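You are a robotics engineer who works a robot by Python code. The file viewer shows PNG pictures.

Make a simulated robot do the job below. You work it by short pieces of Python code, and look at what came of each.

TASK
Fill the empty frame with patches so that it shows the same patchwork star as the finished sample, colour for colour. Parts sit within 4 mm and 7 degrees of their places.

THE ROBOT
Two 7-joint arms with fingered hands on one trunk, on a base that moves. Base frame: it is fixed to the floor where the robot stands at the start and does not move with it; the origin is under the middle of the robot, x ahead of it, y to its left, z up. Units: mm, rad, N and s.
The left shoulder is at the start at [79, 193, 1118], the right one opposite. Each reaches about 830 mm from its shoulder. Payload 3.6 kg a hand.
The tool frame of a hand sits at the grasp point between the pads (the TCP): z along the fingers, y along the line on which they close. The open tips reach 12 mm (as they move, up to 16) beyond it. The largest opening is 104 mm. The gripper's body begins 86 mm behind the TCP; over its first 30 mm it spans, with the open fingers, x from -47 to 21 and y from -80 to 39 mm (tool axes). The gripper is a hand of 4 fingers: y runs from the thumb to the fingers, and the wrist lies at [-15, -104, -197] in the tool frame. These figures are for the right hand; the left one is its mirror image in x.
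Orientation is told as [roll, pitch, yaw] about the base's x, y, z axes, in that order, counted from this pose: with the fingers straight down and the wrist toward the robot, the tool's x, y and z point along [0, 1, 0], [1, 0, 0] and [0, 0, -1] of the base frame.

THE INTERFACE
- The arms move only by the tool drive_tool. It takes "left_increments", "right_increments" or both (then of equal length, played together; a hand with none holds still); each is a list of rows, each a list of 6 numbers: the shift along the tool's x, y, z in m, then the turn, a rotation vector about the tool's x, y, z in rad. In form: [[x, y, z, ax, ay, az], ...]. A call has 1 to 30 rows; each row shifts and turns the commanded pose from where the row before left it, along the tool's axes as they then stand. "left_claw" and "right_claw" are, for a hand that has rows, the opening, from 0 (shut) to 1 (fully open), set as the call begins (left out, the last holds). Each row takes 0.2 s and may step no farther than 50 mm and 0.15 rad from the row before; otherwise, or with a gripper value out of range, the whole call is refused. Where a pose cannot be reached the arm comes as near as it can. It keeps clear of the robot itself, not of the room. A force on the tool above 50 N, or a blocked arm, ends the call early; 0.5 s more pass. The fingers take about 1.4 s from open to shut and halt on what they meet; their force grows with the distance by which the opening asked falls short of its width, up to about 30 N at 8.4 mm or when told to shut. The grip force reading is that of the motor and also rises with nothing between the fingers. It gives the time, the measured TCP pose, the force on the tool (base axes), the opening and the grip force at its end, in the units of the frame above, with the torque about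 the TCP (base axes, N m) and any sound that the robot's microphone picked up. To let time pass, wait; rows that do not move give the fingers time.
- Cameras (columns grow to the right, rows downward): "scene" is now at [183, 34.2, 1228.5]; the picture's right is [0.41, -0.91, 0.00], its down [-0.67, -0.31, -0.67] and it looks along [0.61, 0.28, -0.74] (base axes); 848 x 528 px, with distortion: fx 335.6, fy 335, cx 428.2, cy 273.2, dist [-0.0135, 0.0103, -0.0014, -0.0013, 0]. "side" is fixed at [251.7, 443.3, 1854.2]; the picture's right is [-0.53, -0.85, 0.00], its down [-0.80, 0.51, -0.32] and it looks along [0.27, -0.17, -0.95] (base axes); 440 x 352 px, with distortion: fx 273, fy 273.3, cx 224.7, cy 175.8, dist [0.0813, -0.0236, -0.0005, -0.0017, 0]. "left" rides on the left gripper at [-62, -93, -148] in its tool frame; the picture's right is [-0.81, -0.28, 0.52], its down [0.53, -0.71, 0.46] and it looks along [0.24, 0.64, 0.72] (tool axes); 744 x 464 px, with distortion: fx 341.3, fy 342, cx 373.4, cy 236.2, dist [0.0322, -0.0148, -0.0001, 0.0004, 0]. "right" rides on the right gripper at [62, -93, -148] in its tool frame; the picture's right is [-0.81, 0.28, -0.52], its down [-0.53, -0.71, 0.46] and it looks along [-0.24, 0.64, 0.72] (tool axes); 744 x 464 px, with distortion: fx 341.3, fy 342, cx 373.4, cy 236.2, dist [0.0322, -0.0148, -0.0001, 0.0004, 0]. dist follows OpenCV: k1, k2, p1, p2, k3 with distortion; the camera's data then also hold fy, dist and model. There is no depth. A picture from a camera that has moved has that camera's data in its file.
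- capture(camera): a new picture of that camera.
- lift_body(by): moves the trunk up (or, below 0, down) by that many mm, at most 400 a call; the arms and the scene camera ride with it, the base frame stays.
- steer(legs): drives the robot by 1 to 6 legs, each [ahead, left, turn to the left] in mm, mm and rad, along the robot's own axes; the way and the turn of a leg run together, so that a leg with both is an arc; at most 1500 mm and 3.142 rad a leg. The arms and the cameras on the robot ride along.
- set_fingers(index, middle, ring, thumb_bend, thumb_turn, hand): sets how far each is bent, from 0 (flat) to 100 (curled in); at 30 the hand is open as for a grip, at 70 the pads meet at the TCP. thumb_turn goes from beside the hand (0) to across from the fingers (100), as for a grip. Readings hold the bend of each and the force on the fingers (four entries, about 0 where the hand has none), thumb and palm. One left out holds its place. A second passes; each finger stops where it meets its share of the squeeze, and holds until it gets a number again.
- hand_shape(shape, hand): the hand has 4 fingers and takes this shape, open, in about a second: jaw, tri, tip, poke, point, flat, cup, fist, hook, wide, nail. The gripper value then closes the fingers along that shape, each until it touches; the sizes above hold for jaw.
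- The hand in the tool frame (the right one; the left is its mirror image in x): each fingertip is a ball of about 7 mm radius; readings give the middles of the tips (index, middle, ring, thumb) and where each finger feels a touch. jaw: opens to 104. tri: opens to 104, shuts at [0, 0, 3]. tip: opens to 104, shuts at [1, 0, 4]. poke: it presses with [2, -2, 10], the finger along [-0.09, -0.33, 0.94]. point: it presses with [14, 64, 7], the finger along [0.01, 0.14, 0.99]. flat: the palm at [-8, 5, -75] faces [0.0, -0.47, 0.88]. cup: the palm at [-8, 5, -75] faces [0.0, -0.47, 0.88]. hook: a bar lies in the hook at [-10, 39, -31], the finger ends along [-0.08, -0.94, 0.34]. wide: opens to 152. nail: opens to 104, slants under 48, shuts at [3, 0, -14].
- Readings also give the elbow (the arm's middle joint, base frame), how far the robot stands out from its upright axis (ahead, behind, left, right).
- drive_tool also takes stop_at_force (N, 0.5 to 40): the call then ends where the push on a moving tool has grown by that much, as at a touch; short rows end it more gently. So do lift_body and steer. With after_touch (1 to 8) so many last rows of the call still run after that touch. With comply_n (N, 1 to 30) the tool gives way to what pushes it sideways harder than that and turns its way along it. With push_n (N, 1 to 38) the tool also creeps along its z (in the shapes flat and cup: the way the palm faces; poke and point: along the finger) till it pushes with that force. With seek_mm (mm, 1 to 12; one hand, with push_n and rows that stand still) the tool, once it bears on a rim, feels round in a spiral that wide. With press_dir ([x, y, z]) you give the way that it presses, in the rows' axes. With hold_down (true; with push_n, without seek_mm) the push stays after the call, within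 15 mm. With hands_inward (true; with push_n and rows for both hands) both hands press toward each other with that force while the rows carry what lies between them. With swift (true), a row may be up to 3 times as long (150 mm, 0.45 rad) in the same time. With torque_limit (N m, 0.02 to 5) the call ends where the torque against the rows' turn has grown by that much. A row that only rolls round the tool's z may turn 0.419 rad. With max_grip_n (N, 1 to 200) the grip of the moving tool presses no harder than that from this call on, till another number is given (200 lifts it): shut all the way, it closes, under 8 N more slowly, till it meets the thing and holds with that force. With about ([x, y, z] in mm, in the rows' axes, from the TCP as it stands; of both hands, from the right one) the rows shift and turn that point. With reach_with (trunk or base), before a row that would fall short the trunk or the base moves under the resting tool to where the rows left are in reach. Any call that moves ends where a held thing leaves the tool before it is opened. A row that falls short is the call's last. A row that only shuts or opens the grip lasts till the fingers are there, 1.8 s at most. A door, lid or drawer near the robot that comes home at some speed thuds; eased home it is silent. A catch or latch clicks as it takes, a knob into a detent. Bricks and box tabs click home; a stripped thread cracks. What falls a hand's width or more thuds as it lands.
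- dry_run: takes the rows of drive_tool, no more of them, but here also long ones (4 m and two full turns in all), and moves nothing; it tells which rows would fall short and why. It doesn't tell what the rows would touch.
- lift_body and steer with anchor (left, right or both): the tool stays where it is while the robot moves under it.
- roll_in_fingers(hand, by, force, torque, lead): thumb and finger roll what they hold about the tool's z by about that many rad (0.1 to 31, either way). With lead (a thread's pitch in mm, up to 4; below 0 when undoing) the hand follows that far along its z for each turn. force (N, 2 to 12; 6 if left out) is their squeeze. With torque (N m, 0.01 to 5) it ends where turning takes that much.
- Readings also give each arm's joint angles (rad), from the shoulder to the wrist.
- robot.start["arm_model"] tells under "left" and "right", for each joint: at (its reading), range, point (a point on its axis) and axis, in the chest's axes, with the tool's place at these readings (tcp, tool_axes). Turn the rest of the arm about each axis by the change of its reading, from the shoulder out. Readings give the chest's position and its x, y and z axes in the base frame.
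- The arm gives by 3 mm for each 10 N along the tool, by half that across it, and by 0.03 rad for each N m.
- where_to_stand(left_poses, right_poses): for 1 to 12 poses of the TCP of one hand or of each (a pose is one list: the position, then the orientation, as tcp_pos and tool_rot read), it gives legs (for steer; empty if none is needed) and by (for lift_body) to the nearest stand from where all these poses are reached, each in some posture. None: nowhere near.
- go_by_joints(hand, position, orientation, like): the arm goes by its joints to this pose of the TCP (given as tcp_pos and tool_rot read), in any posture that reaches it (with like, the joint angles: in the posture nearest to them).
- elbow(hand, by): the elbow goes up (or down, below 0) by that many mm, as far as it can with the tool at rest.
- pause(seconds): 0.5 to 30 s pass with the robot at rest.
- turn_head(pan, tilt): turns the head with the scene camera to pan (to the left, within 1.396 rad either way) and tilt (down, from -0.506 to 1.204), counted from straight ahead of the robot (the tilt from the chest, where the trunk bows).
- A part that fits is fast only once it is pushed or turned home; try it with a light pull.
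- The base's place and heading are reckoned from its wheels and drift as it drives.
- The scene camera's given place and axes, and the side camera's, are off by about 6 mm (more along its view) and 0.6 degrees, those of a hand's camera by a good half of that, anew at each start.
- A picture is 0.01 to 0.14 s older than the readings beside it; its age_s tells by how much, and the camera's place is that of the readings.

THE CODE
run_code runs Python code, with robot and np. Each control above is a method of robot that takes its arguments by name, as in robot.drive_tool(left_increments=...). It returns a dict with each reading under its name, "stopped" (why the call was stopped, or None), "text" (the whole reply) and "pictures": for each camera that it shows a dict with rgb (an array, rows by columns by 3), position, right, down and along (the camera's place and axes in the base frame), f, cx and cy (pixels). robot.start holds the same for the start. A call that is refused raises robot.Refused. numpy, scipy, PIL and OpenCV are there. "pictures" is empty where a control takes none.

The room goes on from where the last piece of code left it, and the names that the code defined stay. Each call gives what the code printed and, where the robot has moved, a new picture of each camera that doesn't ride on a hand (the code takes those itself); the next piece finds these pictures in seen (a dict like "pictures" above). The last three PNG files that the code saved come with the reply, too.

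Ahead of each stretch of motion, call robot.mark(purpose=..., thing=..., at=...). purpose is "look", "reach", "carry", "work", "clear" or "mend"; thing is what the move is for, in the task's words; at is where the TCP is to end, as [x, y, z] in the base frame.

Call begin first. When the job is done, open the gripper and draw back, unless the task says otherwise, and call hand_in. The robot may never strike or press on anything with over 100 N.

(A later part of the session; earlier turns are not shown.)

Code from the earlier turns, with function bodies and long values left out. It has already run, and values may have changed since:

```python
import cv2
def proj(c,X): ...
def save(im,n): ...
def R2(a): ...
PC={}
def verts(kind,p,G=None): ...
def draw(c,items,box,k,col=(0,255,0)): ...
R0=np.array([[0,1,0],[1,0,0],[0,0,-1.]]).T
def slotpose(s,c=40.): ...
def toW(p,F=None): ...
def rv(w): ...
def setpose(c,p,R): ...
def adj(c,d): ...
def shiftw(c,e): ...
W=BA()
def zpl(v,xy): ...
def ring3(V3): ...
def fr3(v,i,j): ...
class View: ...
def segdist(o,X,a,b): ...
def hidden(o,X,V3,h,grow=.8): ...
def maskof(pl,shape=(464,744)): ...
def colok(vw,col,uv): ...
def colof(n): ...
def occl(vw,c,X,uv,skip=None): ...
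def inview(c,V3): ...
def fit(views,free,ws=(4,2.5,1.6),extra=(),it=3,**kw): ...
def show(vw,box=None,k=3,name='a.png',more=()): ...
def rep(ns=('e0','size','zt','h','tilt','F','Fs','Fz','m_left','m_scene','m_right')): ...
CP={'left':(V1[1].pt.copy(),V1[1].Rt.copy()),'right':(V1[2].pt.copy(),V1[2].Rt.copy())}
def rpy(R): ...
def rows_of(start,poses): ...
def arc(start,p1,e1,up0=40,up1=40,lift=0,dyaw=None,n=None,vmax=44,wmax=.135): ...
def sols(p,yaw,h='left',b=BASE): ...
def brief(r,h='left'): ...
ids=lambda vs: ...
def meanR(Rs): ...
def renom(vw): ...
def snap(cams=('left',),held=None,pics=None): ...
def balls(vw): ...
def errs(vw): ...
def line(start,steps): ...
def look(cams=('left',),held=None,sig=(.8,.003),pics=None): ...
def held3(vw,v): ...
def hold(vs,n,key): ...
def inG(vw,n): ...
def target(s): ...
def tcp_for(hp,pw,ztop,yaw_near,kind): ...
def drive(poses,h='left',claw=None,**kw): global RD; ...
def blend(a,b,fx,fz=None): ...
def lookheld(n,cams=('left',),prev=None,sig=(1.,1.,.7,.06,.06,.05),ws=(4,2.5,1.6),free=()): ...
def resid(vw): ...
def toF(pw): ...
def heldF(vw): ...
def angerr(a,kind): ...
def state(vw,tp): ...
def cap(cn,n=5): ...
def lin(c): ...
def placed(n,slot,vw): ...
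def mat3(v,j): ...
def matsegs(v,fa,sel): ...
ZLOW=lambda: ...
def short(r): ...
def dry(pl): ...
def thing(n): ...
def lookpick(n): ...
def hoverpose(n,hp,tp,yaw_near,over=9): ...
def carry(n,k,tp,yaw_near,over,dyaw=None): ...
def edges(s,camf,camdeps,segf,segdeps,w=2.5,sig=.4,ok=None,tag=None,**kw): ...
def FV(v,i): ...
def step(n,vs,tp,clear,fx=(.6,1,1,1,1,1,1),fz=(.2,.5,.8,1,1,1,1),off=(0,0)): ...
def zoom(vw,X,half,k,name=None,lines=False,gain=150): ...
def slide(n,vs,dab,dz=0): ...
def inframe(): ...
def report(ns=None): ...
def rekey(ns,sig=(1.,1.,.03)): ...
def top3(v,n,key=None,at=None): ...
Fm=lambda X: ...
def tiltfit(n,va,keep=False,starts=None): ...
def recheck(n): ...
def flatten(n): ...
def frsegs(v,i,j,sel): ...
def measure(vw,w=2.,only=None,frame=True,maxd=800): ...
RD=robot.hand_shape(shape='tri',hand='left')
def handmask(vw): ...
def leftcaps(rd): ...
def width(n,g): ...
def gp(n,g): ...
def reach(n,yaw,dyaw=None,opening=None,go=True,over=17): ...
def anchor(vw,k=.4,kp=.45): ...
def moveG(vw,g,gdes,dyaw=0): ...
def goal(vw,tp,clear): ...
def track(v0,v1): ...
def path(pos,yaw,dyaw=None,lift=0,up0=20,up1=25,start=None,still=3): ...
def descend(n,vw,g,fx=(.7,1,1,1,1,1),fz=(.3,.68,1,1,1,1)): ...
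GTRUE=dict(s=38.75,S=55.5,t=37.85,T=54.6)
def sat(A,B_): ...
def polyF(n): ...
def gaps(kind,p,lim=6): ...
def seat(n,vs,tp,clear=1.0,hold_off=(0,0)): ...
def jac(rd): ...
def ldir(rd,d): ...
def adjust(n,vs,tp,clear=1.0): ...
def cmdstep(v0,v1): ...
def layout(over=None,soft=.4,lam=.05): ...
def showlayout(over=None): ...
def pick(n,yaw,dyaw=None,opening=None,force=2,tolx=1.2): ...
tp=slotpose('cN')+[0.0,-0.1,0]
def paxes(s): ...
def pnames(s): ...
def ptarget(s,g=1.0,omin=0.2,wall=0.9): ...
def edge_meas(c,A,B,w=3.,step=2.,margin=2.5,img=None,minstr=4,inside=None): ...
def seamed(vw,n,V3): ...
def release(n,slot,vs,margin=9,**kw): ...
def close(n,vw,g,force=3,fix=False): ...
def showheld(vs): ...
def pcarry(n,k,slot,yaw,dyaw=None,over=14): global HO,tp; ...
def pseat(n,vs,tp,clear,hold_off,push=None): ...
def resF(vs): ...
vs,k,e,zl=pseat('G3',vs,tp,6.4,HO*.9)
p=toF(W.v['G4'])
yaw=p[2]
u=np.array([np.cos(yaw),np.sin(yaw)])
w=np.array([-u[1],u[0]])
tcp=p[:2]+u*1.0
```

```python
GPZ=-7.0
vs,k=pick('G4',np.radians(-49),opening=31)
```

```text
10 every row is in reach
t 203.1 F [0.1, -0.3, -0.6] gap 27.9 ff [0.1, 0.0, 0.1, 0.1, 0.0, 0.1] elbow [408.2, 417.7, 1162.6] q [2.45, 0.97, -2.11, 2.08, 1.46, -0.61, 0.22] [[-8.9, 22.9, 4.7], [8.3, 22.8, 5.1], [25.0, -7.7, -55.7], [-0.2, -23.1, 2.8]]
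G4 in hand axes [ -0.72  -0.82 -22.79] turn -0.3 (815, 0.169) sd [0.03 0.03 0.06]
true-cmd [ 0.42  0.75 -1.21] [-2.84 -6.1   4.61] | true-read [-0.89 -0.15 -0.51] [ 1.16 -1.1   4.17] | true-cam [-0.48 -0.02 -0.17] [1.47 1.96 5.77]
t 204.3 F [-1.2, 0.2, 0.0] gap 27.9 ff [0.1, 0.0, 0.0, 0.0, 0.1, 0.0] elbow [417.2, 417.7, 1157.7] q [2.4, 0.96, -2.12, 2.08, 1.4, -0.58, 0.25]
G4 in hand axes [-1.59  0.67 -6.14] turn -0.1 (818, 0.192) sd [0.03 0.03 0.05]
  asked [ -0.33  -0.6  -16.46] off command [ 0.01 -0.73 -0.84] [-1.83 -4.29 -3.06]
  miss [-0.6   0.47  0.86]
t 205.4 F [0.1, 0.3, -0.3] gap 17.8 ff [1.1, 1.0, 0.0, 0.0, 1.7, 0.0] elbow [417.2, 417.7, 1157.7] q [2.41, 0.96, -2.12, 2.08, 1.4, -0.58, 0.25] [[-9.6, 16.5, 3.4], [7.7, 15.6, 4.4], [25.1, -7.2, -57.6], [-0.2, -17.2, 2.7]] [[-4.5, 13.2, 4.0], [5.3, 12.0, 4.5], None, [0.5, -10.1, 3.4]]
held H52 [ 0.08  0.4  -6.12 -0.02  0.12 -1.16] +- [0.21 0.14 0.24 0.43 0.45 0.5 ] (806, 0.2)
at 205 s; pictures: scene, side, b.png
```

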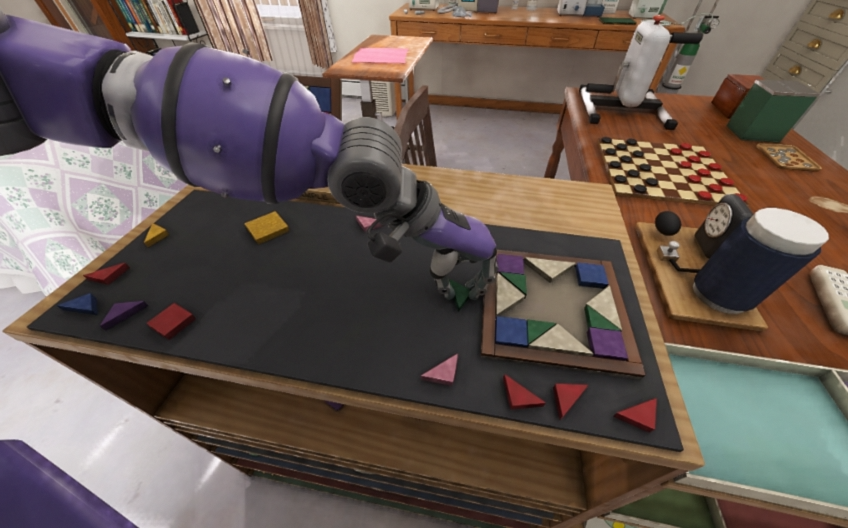

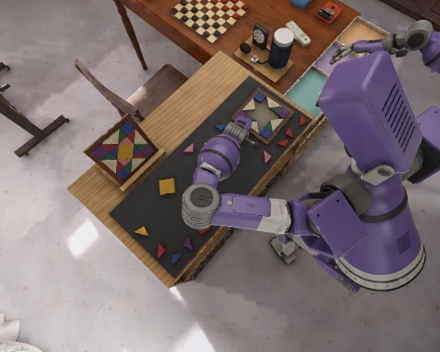

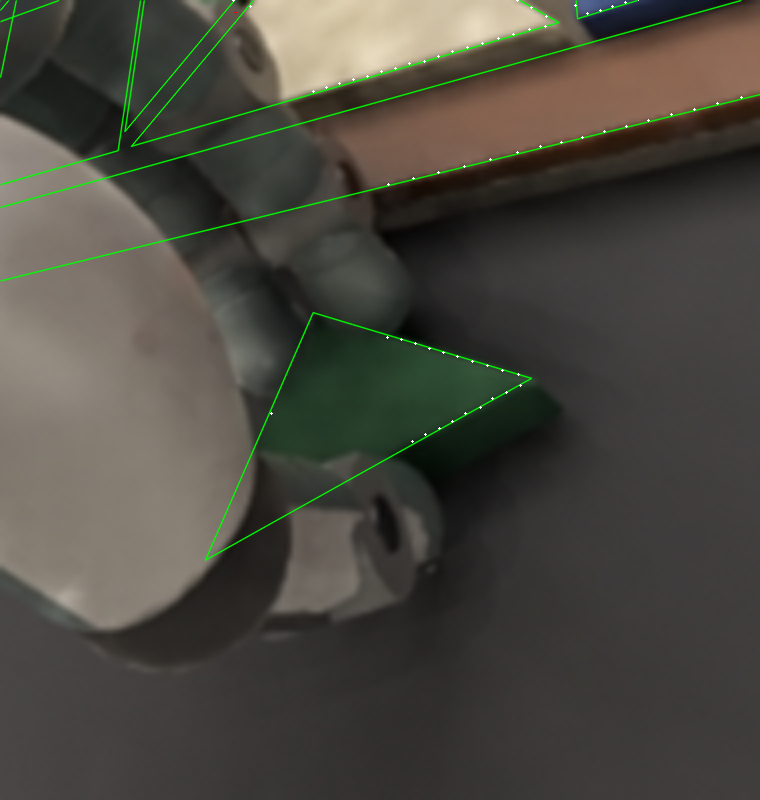

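```python
vs,k=pcarry('G4',k,'gF',-116,over=14)
```

```text
gF out 0.2 side -0.6 {'cF': 0.92, 'sFR': 0.89, 'wall': 1.28}
16 every row is in reach
t 208.9 F [0.3, -0.4, 0.9] gap 15.6 ff [1.5, 1.1, 0.1, 0.0, 1.8, 0.0] elbow [542.3, 205.9, 1107.7] q [2.1, 0.18, -1.67, 0.83, 2.27, -1.4, -1.49] [[-4.6, 11.8, 4.3], [4.8, 12.7, 3.9], None, [0.9, -9.9, 2.8]]
held H53 [-0.08  0.47 -6.03  1.92  2.28 -0.55] +- [0.13 0.15 0.21 0.73 1.3  0.41] (2072, 0.124)
off target -3.46 1.63 mm 0.90 deg; top 23.66, tips 14.25 over the rim; tilt [-2.89 -0.36]
at 209 s; pictures: scene, side, b.png, a.png
```

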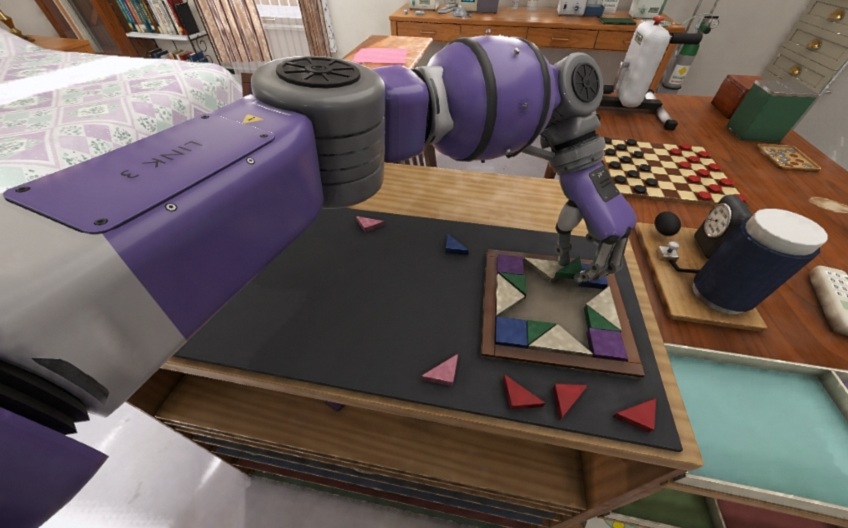

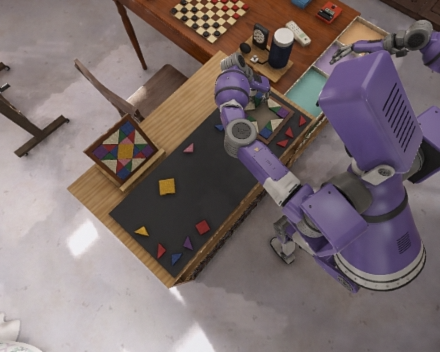

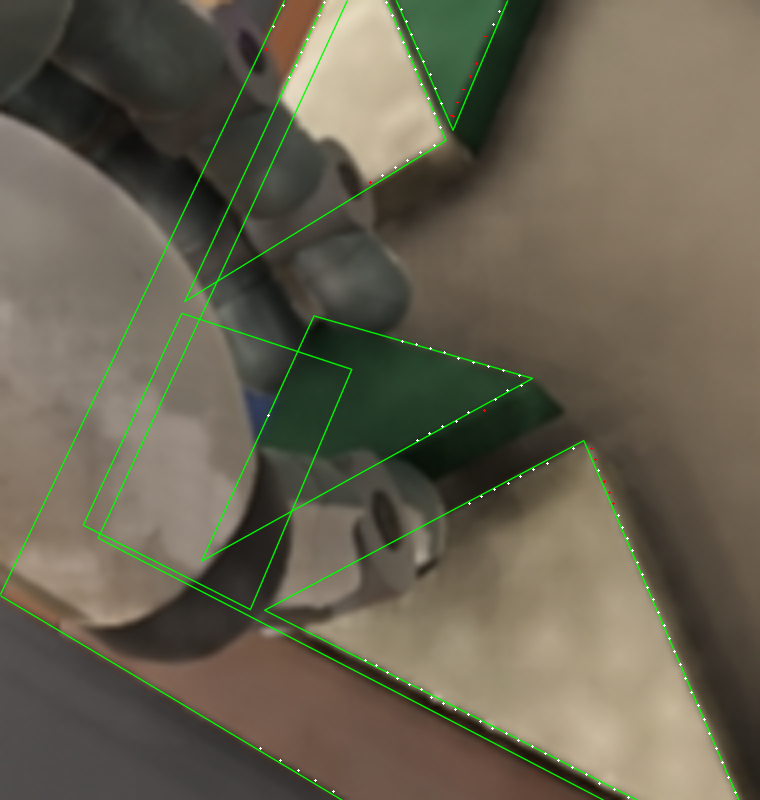

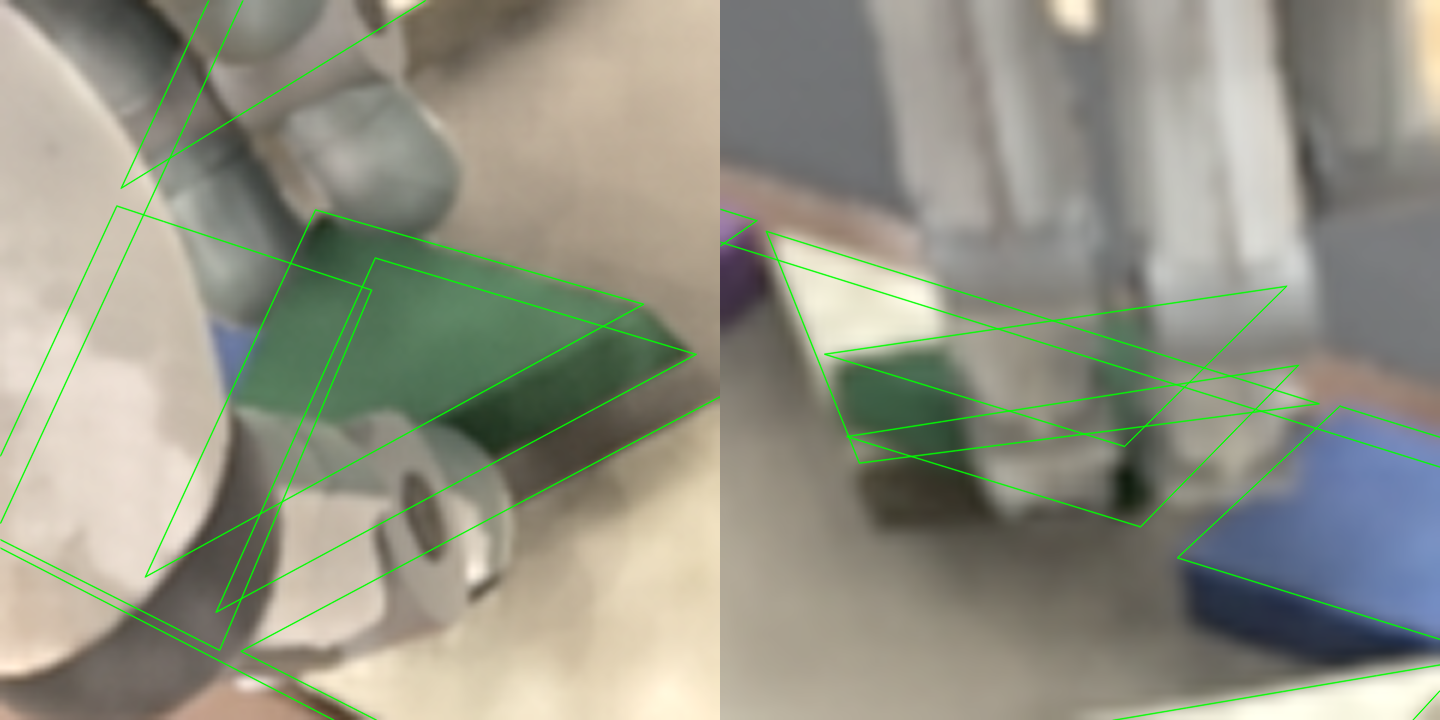

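```python
vs,k,e,zl=pseat('G4',vs,tp+[.1,0,0],6.0,HO*.9,push=(1.0,0.2));print(Fm(held3(vs[0],W.v)))
```

```text
off target -3.56 1.63 mm 0.90 deg; top 23.66, tips 14.25 over the rim; tilt [-2.89 -0.36]
t 211.0 F [0.4, 0.1, 0.0] gap 17.7 ff [1.2, 1.1, 0.1, 0.1, 2.0, 0.0] elbow [547.2, 196.0, 1102.4] q [2.08, 0.14, -1.66, 0.76, 2.26, -1.43, -1.54] [[-5.6, 12.5, 3.9], [5.5, 12.5, 3.8], None, [-1.2, -11.5, 5.2]]
held H54 [-0.2   0.58 -5.7   2.21  3.06  0.18] +- [0.14 0.17 0.22 0.78 1.44 0.45] (2052, 0.124)
  asked [ 4.1  -0.36 -8.11] off command [ 0.82  1.09 -0.43] [-2.18 -2.05  0.71]
NOW off target 1.27 0.77 mm 0.63 deg; top 15.31, tips 5.57 over the rim; tilt [-3.51 -0.64]
C1 cF off 0.66 0.66 mm -0.2 deg | Bs2 sFR off 0.14 -0.08 mm -0.1 deg | 
gaps {'cF': 0.47, 'sFR': 1.44, 'wall': -0.22}
[[ 42.49 -39.19  14.39]
 [ 80.12 -38.82  16.72]
 [ 42.1   -1.49  14.81]]
at 211 s; pictures: scene, side, a.png
```

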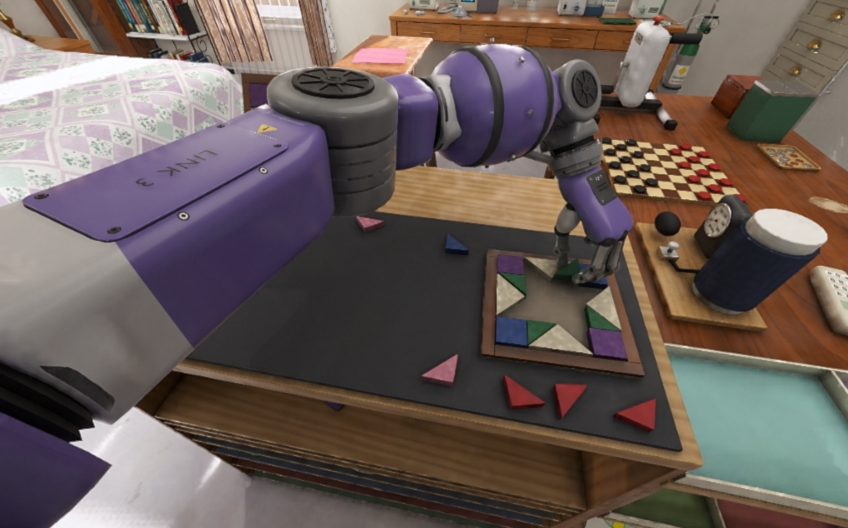

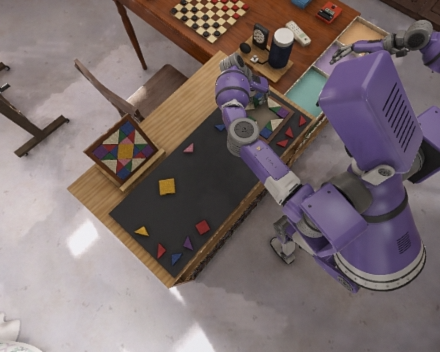

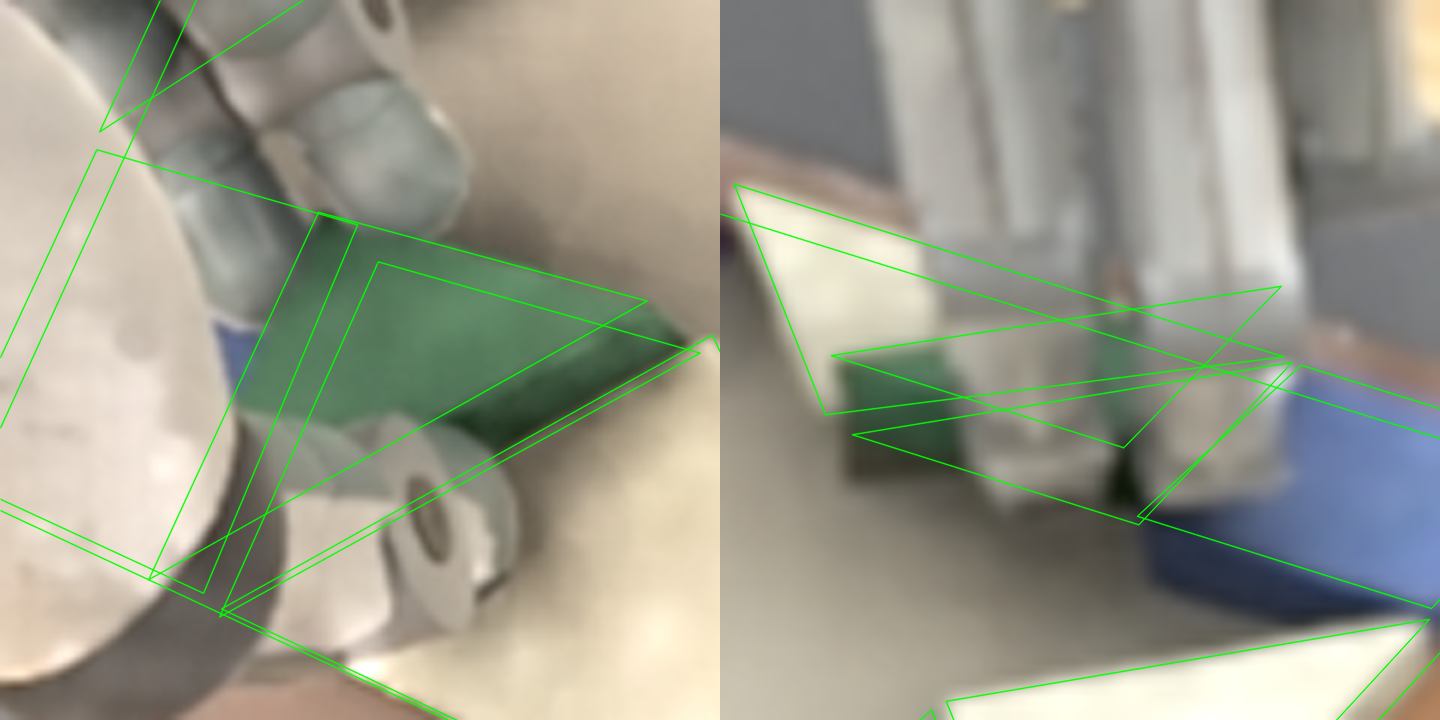

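```python
def pslide(n,vs,dab,dz=0,rot=0):
    d=np.r_[R2(W.v['F'][2])@np.array(dab,float),dz];v0=vs[0]
    r=drive(line(CP['left'],[np.r_[d,rot]]+[[0,0,0]]*3));print(short(r),r.get('left_touch'))
    V=verts(PC[n]['kind'],tp,GTRUE);near=[m for m in inframe() if sat(V,polyF(m))<2.5];ks=rekey(near,(.3,.3,.008))
    v2,k=lookheld(n,('left','right','scene'),free=ks);track(v0,v2[0]);print('NOW ',end='');e,zl=state(v2[0],tp);anchor(v2[0],.3,.35);report(near)
    gs=gaps(PC[n]['kind'],heldF(v2[0])[0]);print('gaps',gs);showheld(v2);return v2,k,e,zl,gs
vs,k,e,zl,gs=pslide('G4',vs,(-1.15,-0.3),0.2)
```

```text
t 211.9 F [0.4, 0.0, 0.3] gap 17.7 ff [1.2, 1.1, 0.1, 0.0, 1.9, 0.0] elbow [547.2, 196.0, 1102.4] q [2.08, 0.14, -1.66, 0.76, 2.26, -1.43, -1.54] [[-4.5, 11.9, 3.7], [4.4, 12.6, 4.1], None, [-0.6, -11.4, 3.6]]
held H55 [-0.17  0.76 -5.88  1.26  3.46 -0.53] +- [0.14 0.17 0.3  0.83 1.72 0.46] (2059, 0.125)
  asked [-0.99 -0.65  0.2 ] off command [ 0.99  1.16 -0.12] [-0.52 -0.77  0.78]
NOW off target 1.02 0.69 mm -0.08 deg; top 15.45, tips 5.89 over the rim; tilt [-3.17 -1.58]
C1 cF off 0.78 0.75 mm -0.2 deg | Bs2 sFR off 0.13 -0.10 mm -0.1 deg | 
gaps {'cF': 1.25, 'sFR': 1.52, 'wall': 0.28}
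at 212 s; pictures: scene, side, a.png
```

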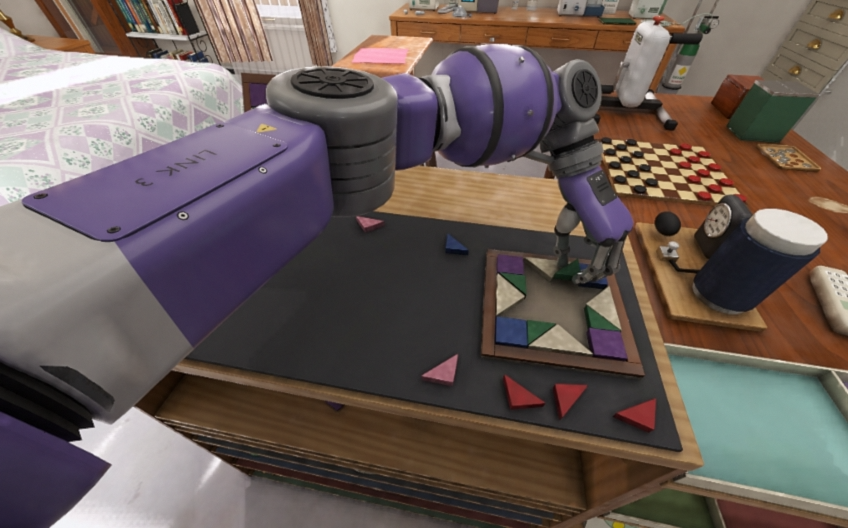

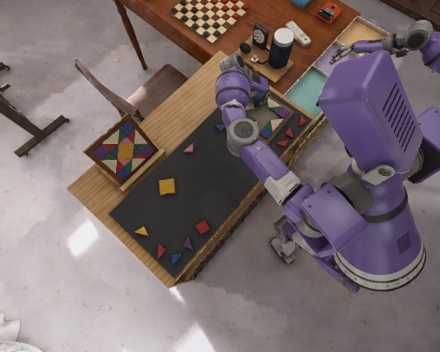

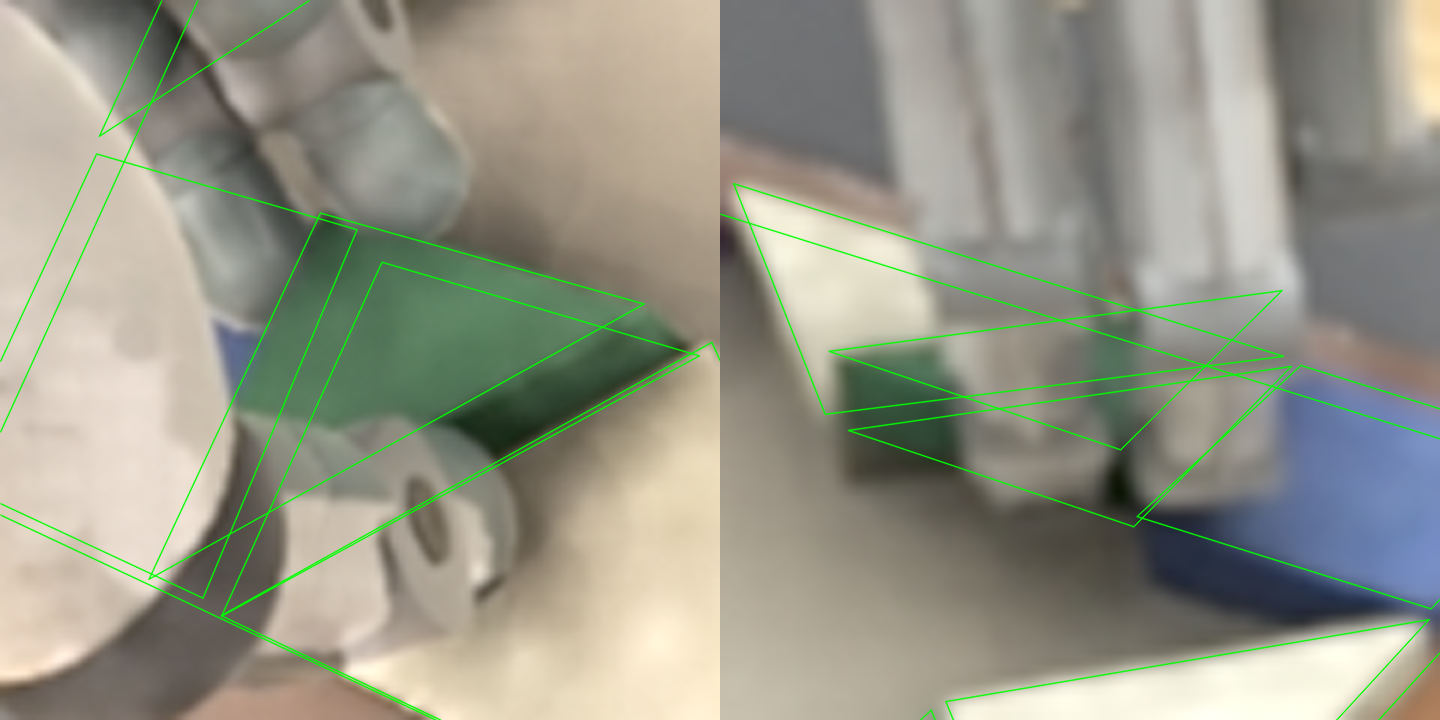

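```python
vs,k,e,zl,gs=pslide('G4',vs,(-0.9,-0.3),0.1)
if gs['wall']>0.7 and min(gs['cF'],gs['sFR'])>.4 and e[0]>-1.0: va=release('G4','gF',vs)
```

```text
t 212.8 F [-0.6, 0.3, 0.5] gap 17.7 ff [1.1, 0.9, 0.0, 0.1, 1.8, 0.0] elbow [548.7, 196.1, 1104.2] q [2.08, 0.14, -1.66, 0.77, 2.26, -1.43, -1.54] [[-4.9, 12.9, 3.9], [4.9, 12.0, 3.7], None, [-0.1, -11.3, 3.4]]
held H56 [-0.41  0.76 -5.67  0.85  4.44 -0.91] +- [0.13 0.17 0.29 0.79 1.68 0.43] (2072, 0.129)
  asked [-0.76 -0.57  0.1 ] off command [ 0.93 -0.24 -0.44] [-1.12 -1.87 -0.25]
NOW off target 0.23 -0.48 mm -0.51 deg; top 15.40, tips 5.63 over the rim; tilt [-3.48 -2.54]
C1 cF off 0.63 0.69 mm -0.2 deg | Bs2 sFR off 0.15 -0.19 mm -0.1 deg | 
gaps {'cF': 2.37, 'sFR': 0.25, 'wall': 1.16}
at 213 s; pictures: scene, side, a.png
```

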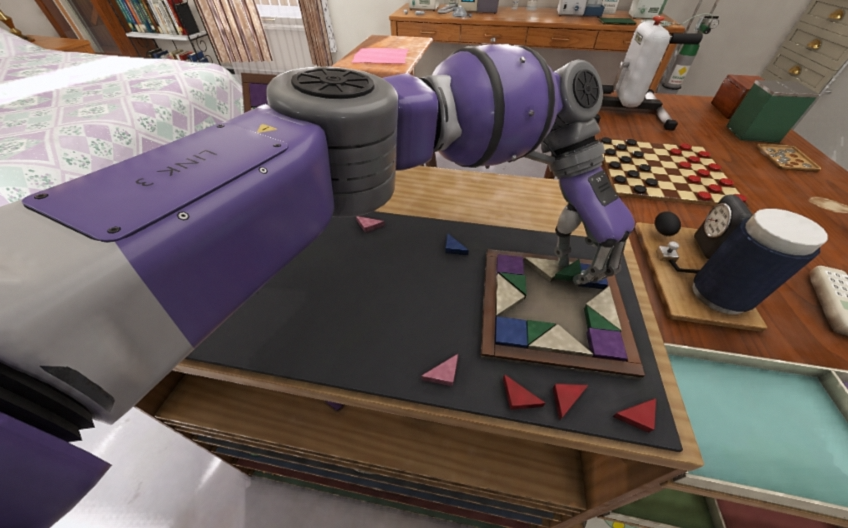

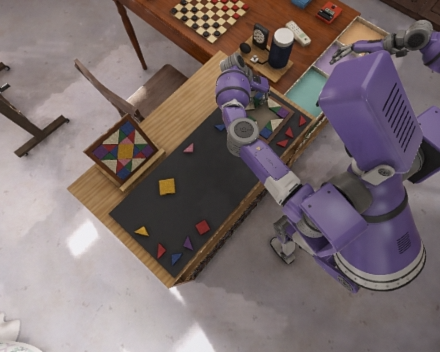

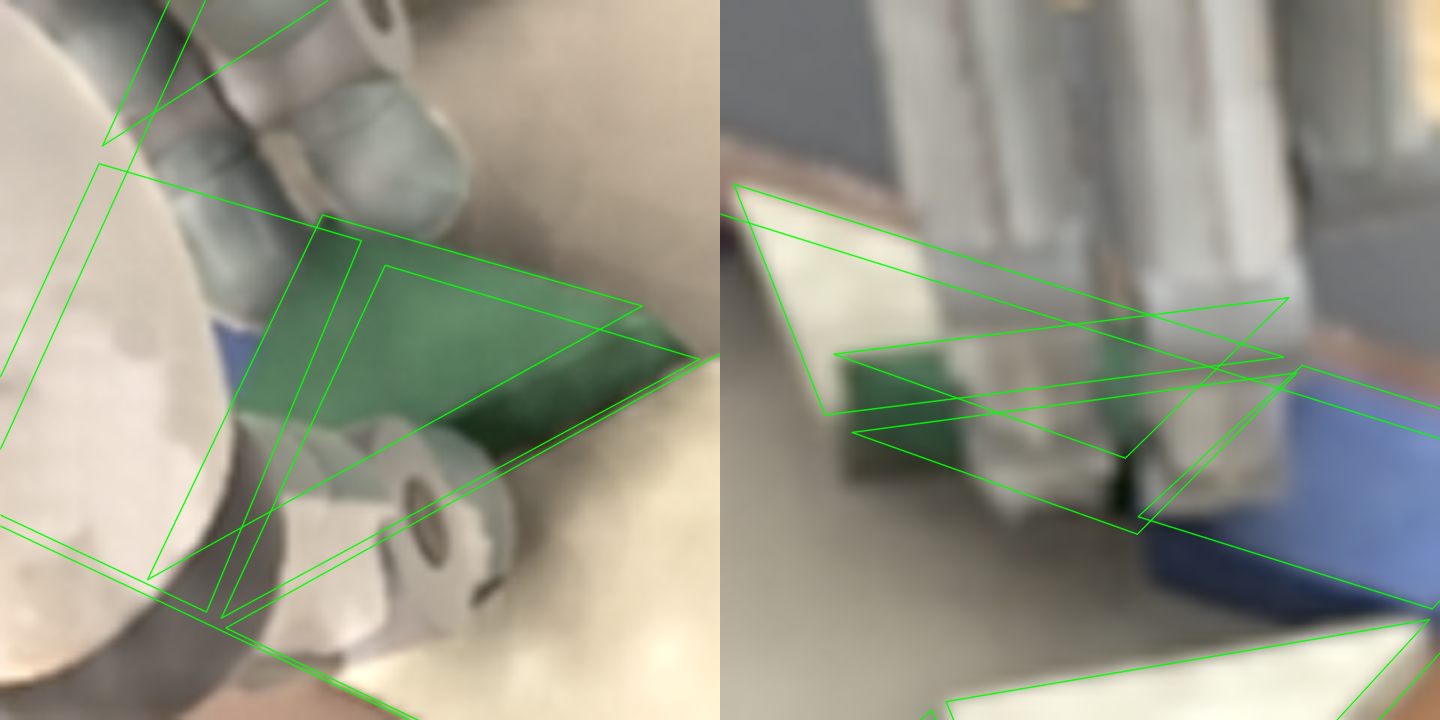

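```python
va=release('G4','gF',vs)
```

```text
t 215.1 F [-0.4, 0.0, -0.2] gap 28.2 ff [0.0, 0.1, 0.1, 0.0, 0.0, 0.1] elbow [545.5, 199.4, 1117.4] q [2.11, 0.15, -1.64, 0.78, 2.26, -1.46, -1.5]
(2101, 0.115)
drop moved it [-0.69  1.13] hand axes [-0.32 -1.29] 1.1 deg sd [0.09 0.1  0.33]
C1 cF off 0.84 0.67 mm -0.0 deg | Bs2 sFR off -0.01 -0.60 mm 0.8 deg | G4 gF off -0.26 0.05 mm 0.6 deg |
at 215 s; pictures: scene, side, a.png
```

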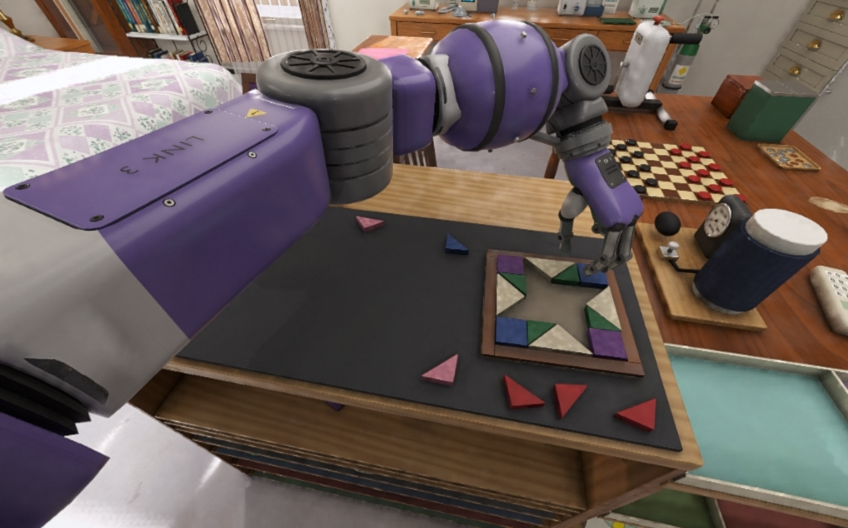

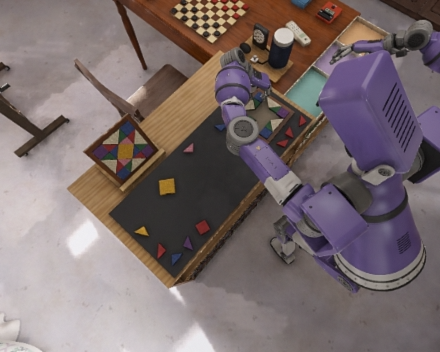

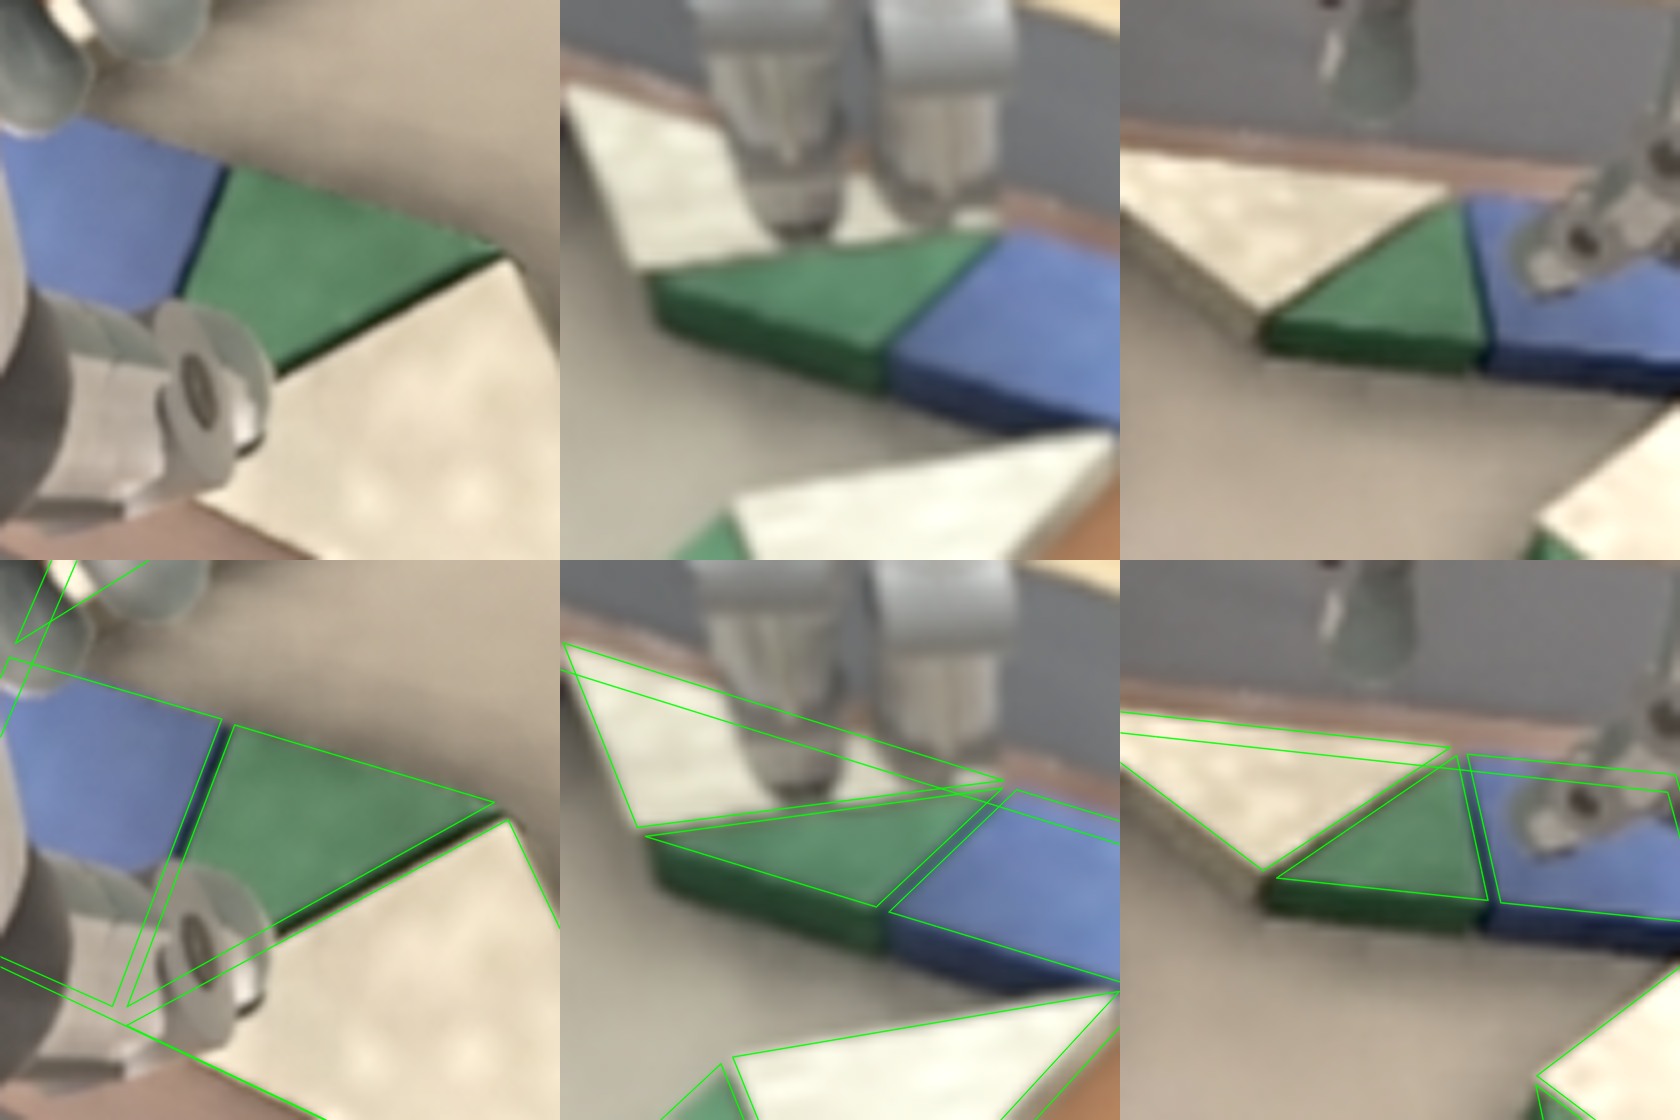

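```python
vs,k=pick('R3',np.radians(-109))
```

```text
12 every row is in reach
t 217.7 F [-0.1, 0.0, 0.1] gap 38.2 ff [0.0, 0.0, 0.0, 0.0, 0.0, 0.0] elbow [513.4, 305.2, 1141.3] q [2.22, 0.5, -1.82, 1.89, 2.06, -0.85, -0.83] [[-8.9, 26.8, 3.6], [8.0, 26.7, 4.3], [25.2, -7.0, -55.8], [0.5, -26.9, 3.2]]
R3 in hand axes [  6.09  -0.08 -25.74] turn -179.8 (446, 0.176) sd [0.03 0.04 0.08]
true-cmd [0.48 0.56 1.71] [-3.29 -4.08 -6.04] | true-read [0.77 0.52 0.78] [-2.29 -4.08  0.01] | true-cam [ 0.84 -0.89  0.69] [-1.2  -1.5   1.52]
t 219.0 F [0.3, 0.2, -0.3] gap 38.2 ff [0.1, 0.1, 0.0, 0.0, 0.0, 0.0] elbow [514.6, 306.4, 1132.0] q [2.19, 0.5, -1.84, 1.89, 2.03, -0.83, -0.83]
R3 in hand axes [ 6.43  1.1  -7.37] turn -180.0 (444, 0.204) sd [0.03 0.04 0.07]
  asked [ -0.43  -0.51 -17.77] off command [-0.46  1.43  0.34] [-2.32 -3.77 -3.85]
  miss [ 1.25  0.9  -0.37]
t 220.3 F [0.0, 0.1, 2.3] gap 2.0 ff [1.2, 1.7, 0.0, 0.0, 2.4, 0.1] elbow [514.6, 306.4, 1132.0] q [2.19, 0.5, -1.84, 1.89, 2.03, -0.83, -0.83] [[-10.6, 6.9, 4.7], [8.7, 9.6, 5.1], [25.2, -7.0, -55.8], [0.0, -15.0, 4.2]] [[-8.4, 1.3, 5.7], [10.1, 4.4, 5.0], None, [3.9, -9.4, 4.2]]
held H57 [  -4.97    0.78   -7.29   -0.     -0.04 -179.72] +- [0.29 1.   0.25 0.46 0.46 3.26] (415, 0.207)
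at 220 s; pictures: scene, side, b.png
```

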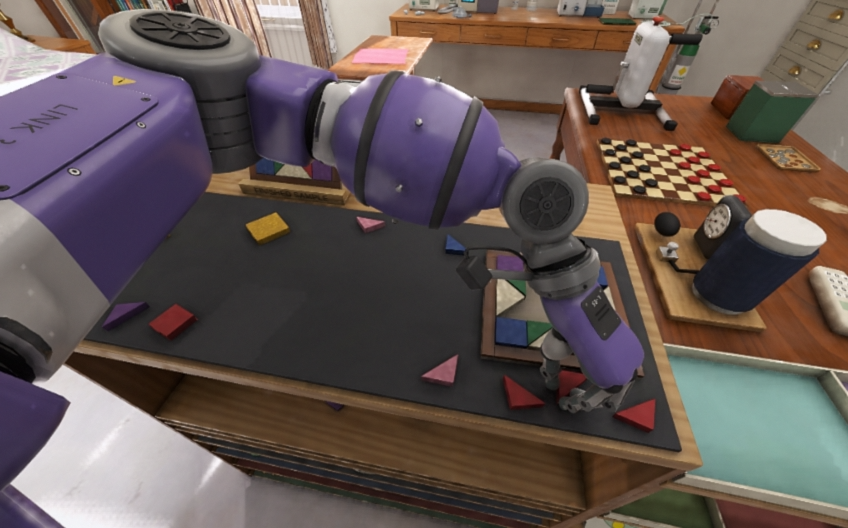

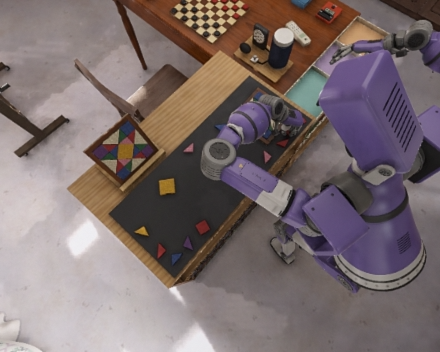

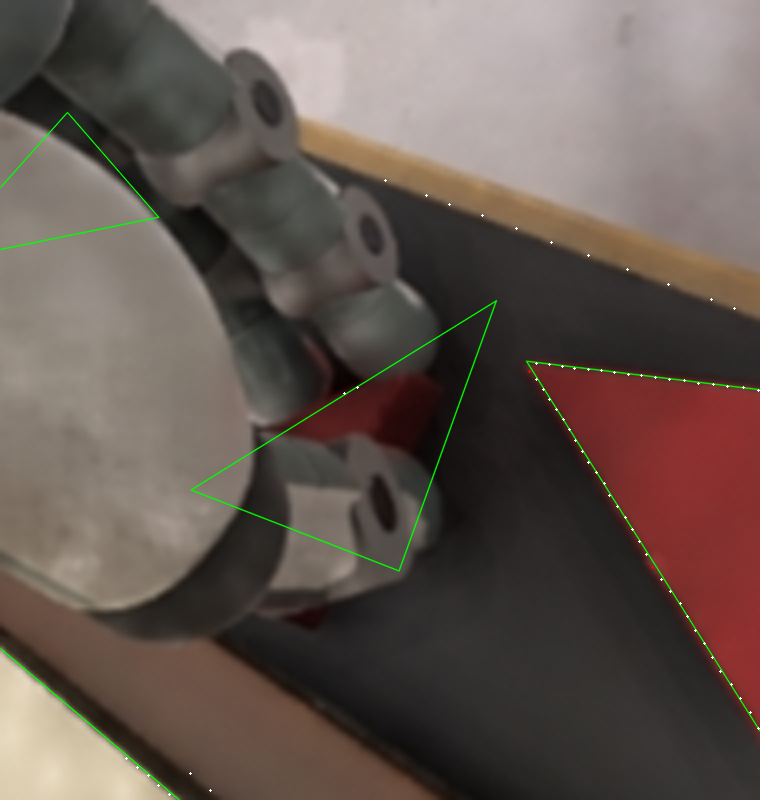

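```python
vb=look(('left','right','scene'))
X=np.r_[W.v['R3'][:2],855]
save(np.hstack([zoom(vb[0],X,80,4,gain=150),zoom(vb[1],X,53,6,gain=200)[:636].repeat(1,0)[:636,:,:][:636] if False else cv2.resize(zoom(vb[1],X,53,6,gain=200),(640,640)),zoom(vb[2],X,40,8,gain=170)]),'a.png')
print(RD['text'][:1500])
```

```text
time: 220.3
left_tcp_pos: [559.5, -51.6, 864.0]
left_tool_rot: [-0.001, 0.0, -1.924]
left_ft_force: [0.0, 0.1, 2.3]
left_mean force: [-0.25, -0.25, 0.13]
left_ft_torque: [0.0, -0.02, 0.0]
left_finger_gap: 2.0
left_grip_force: 1.6
left_shape: tri
left_bend: [67.0, 67.0, 95.0, 67.0, 100.0]
left_finger forces: [1.2, 1.7, 0.0, 0.0, 2.4, 0.1]
left_fingertips: [[-10.6, 6.9, 4.7], [8.7, 9.6, 5.1], [25.2, -7.0, -55.8], [0.0, -15.0, 4.2]]
left_touch: [[-8.4, 1.3, 5.7], [10.1, 4.4, 5.0], -, [3.9, -9.4, 4.2]]
left_joint angles: [2.187, 0.499, -1.84, 1.887, 2.028, -0.831, -0.833]
left_elbow: [514.6, 306.4, 1132.0]
right_tcp_pos: [615.2, -317.8, 991.4]
right_tool_rot: [0.399, -0.1, 0.3]
right_ft_force: [0.4, -0.5, -0.5]
right_mean force: [-0.13, 0.01, 0.08]
right_ft_torque: [-0.02, -0.01, 0.02]
right_finger_gap: 103.5
right_grip_force: 0.1
right_shape: jaw
right_bend: [30.0, 30.0, 30.0, 30.0, 97.0]
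right_finger forces: [0.1, 0.1, 0.0, 0.0, 0.1, 0.0]
right_fingertips: [[6.5, 58.2, 3.4], [-11.3, 58.4, 4.0], [-27.2, 59.5, -0.2], [-0.4, -58.7, 2.2]]
right_joint angles: [2.014, 1.724, -1.349, 2.098, -1.208, 0.874, -2.986]
right_elbow: [253.0, -532.3, 1124.8]
left joints allow a turn about the tool's z of: [2.618, -0.349]
trunk travel left (down, up): [-350.0, 186.0]
robot x, y, heading: [170.3, -32.1, 0.052]
stands out: [519.0, 273.0, 383.0, 567.0]
chest position: [227.6, -30.1, 1129.6]
chest axes: [[0.8515, 0.0473, -0.5223], [-0.0554, 0.9985, 0.0], [0.5215, 0.0289, 0.8528]]
head pan, tilt: [0
at 220 s; pictures: a.png
```

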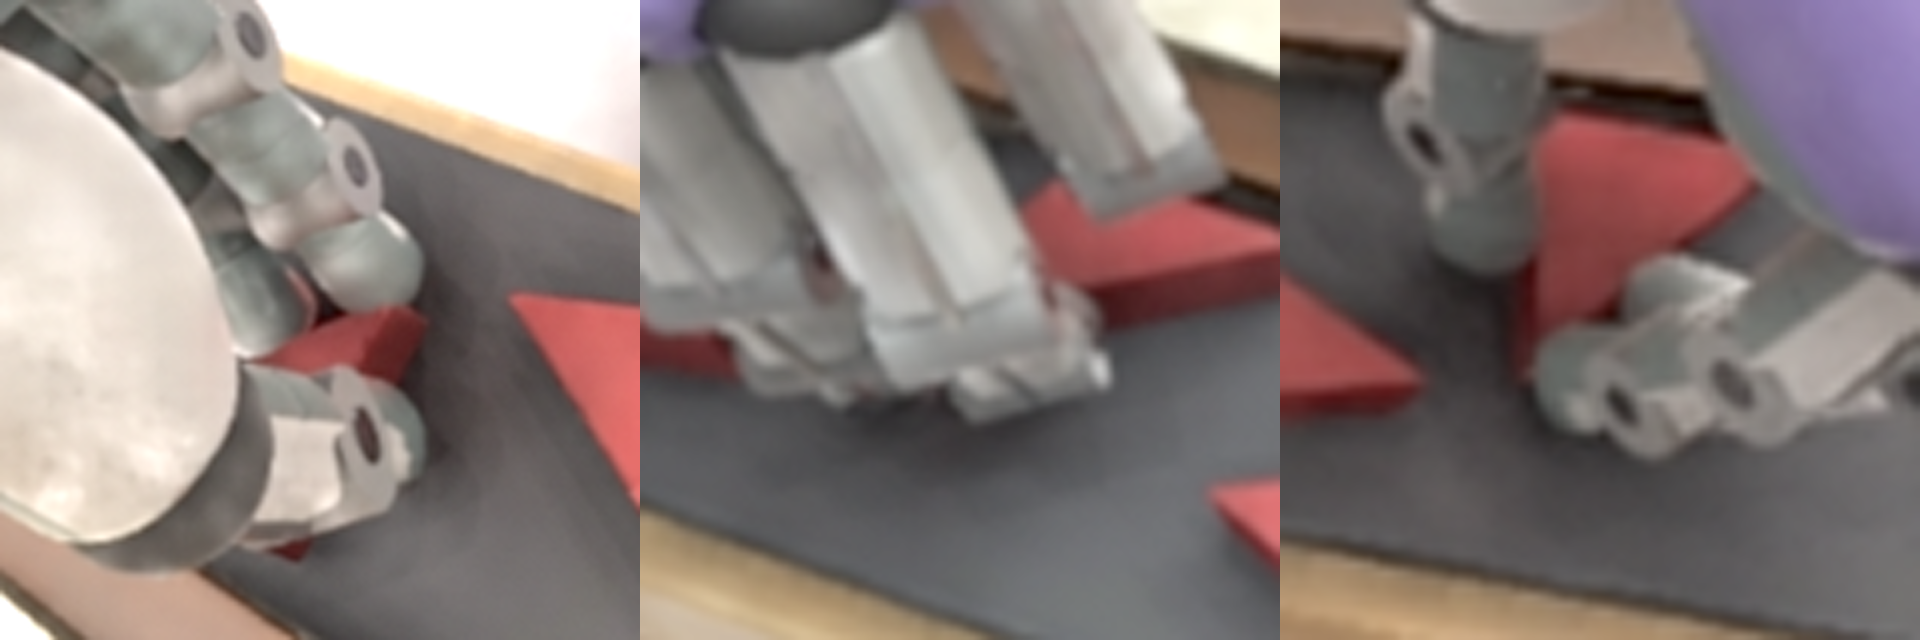

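```python
pt,Rt=vb[0].tool();G=Rt@R0.T;yaw=rpy(Rt)[2]
th=np.radians(-9.5);hy=np.array([1.3,-8.4]);t=np.array([np.sin(-th),np.cos(th)])
c0=hy+t*(26.7-6);cen=c0+np.array([-t[1],t[0]])*8.9
P0=pt+G@np.r_[cen,0];ang=yaw+np.arctan2(t[0],-t[1])
PC['R3']['at']='mat';W.par('R3b',np.r_[P0[:2],ang],[4,4,.15]);PC['R3']['key']='R3b'
for vw in vb: vw.state['R3']=('R3b','mat');vw.held=None
vb[1].caps=[];vb[2].caps=[]
fit(vb,ids(vb),ws=(6,4),only=[m for m in PC if m!='R3'],it=2)
def zz(vs,X,hs=(80,53,40)):
    out=[]
    for vw,h in zip(vs,hs):
        c=dict(vw.cam(W.v));u=proj(c,X)[0].round().astype(int);c['rgb']=(np.clip(c['avg']/190,0,1)**.7*255).astype(np.uint8)
        out.append(cv2.resize(draw(c,[fr3(W.v,1,0)]+[top3(W.v,n,*vw.state[n]) for n in PC if vw.state[n][1]!='hand'],(u[0]-h,u[1]-h,u[0]+h,u[1]+h),640/(2*h)),(640,640)))
    save(np.hstack(out),'a.png')
print(W.v['R3b'],np.degrees(ang));zz(vb,np.r_[P0[:2],857])
```

```text
[574.4  -53.68   1.05] 60.29998869066055
at 220 s; pictures: a.png
```

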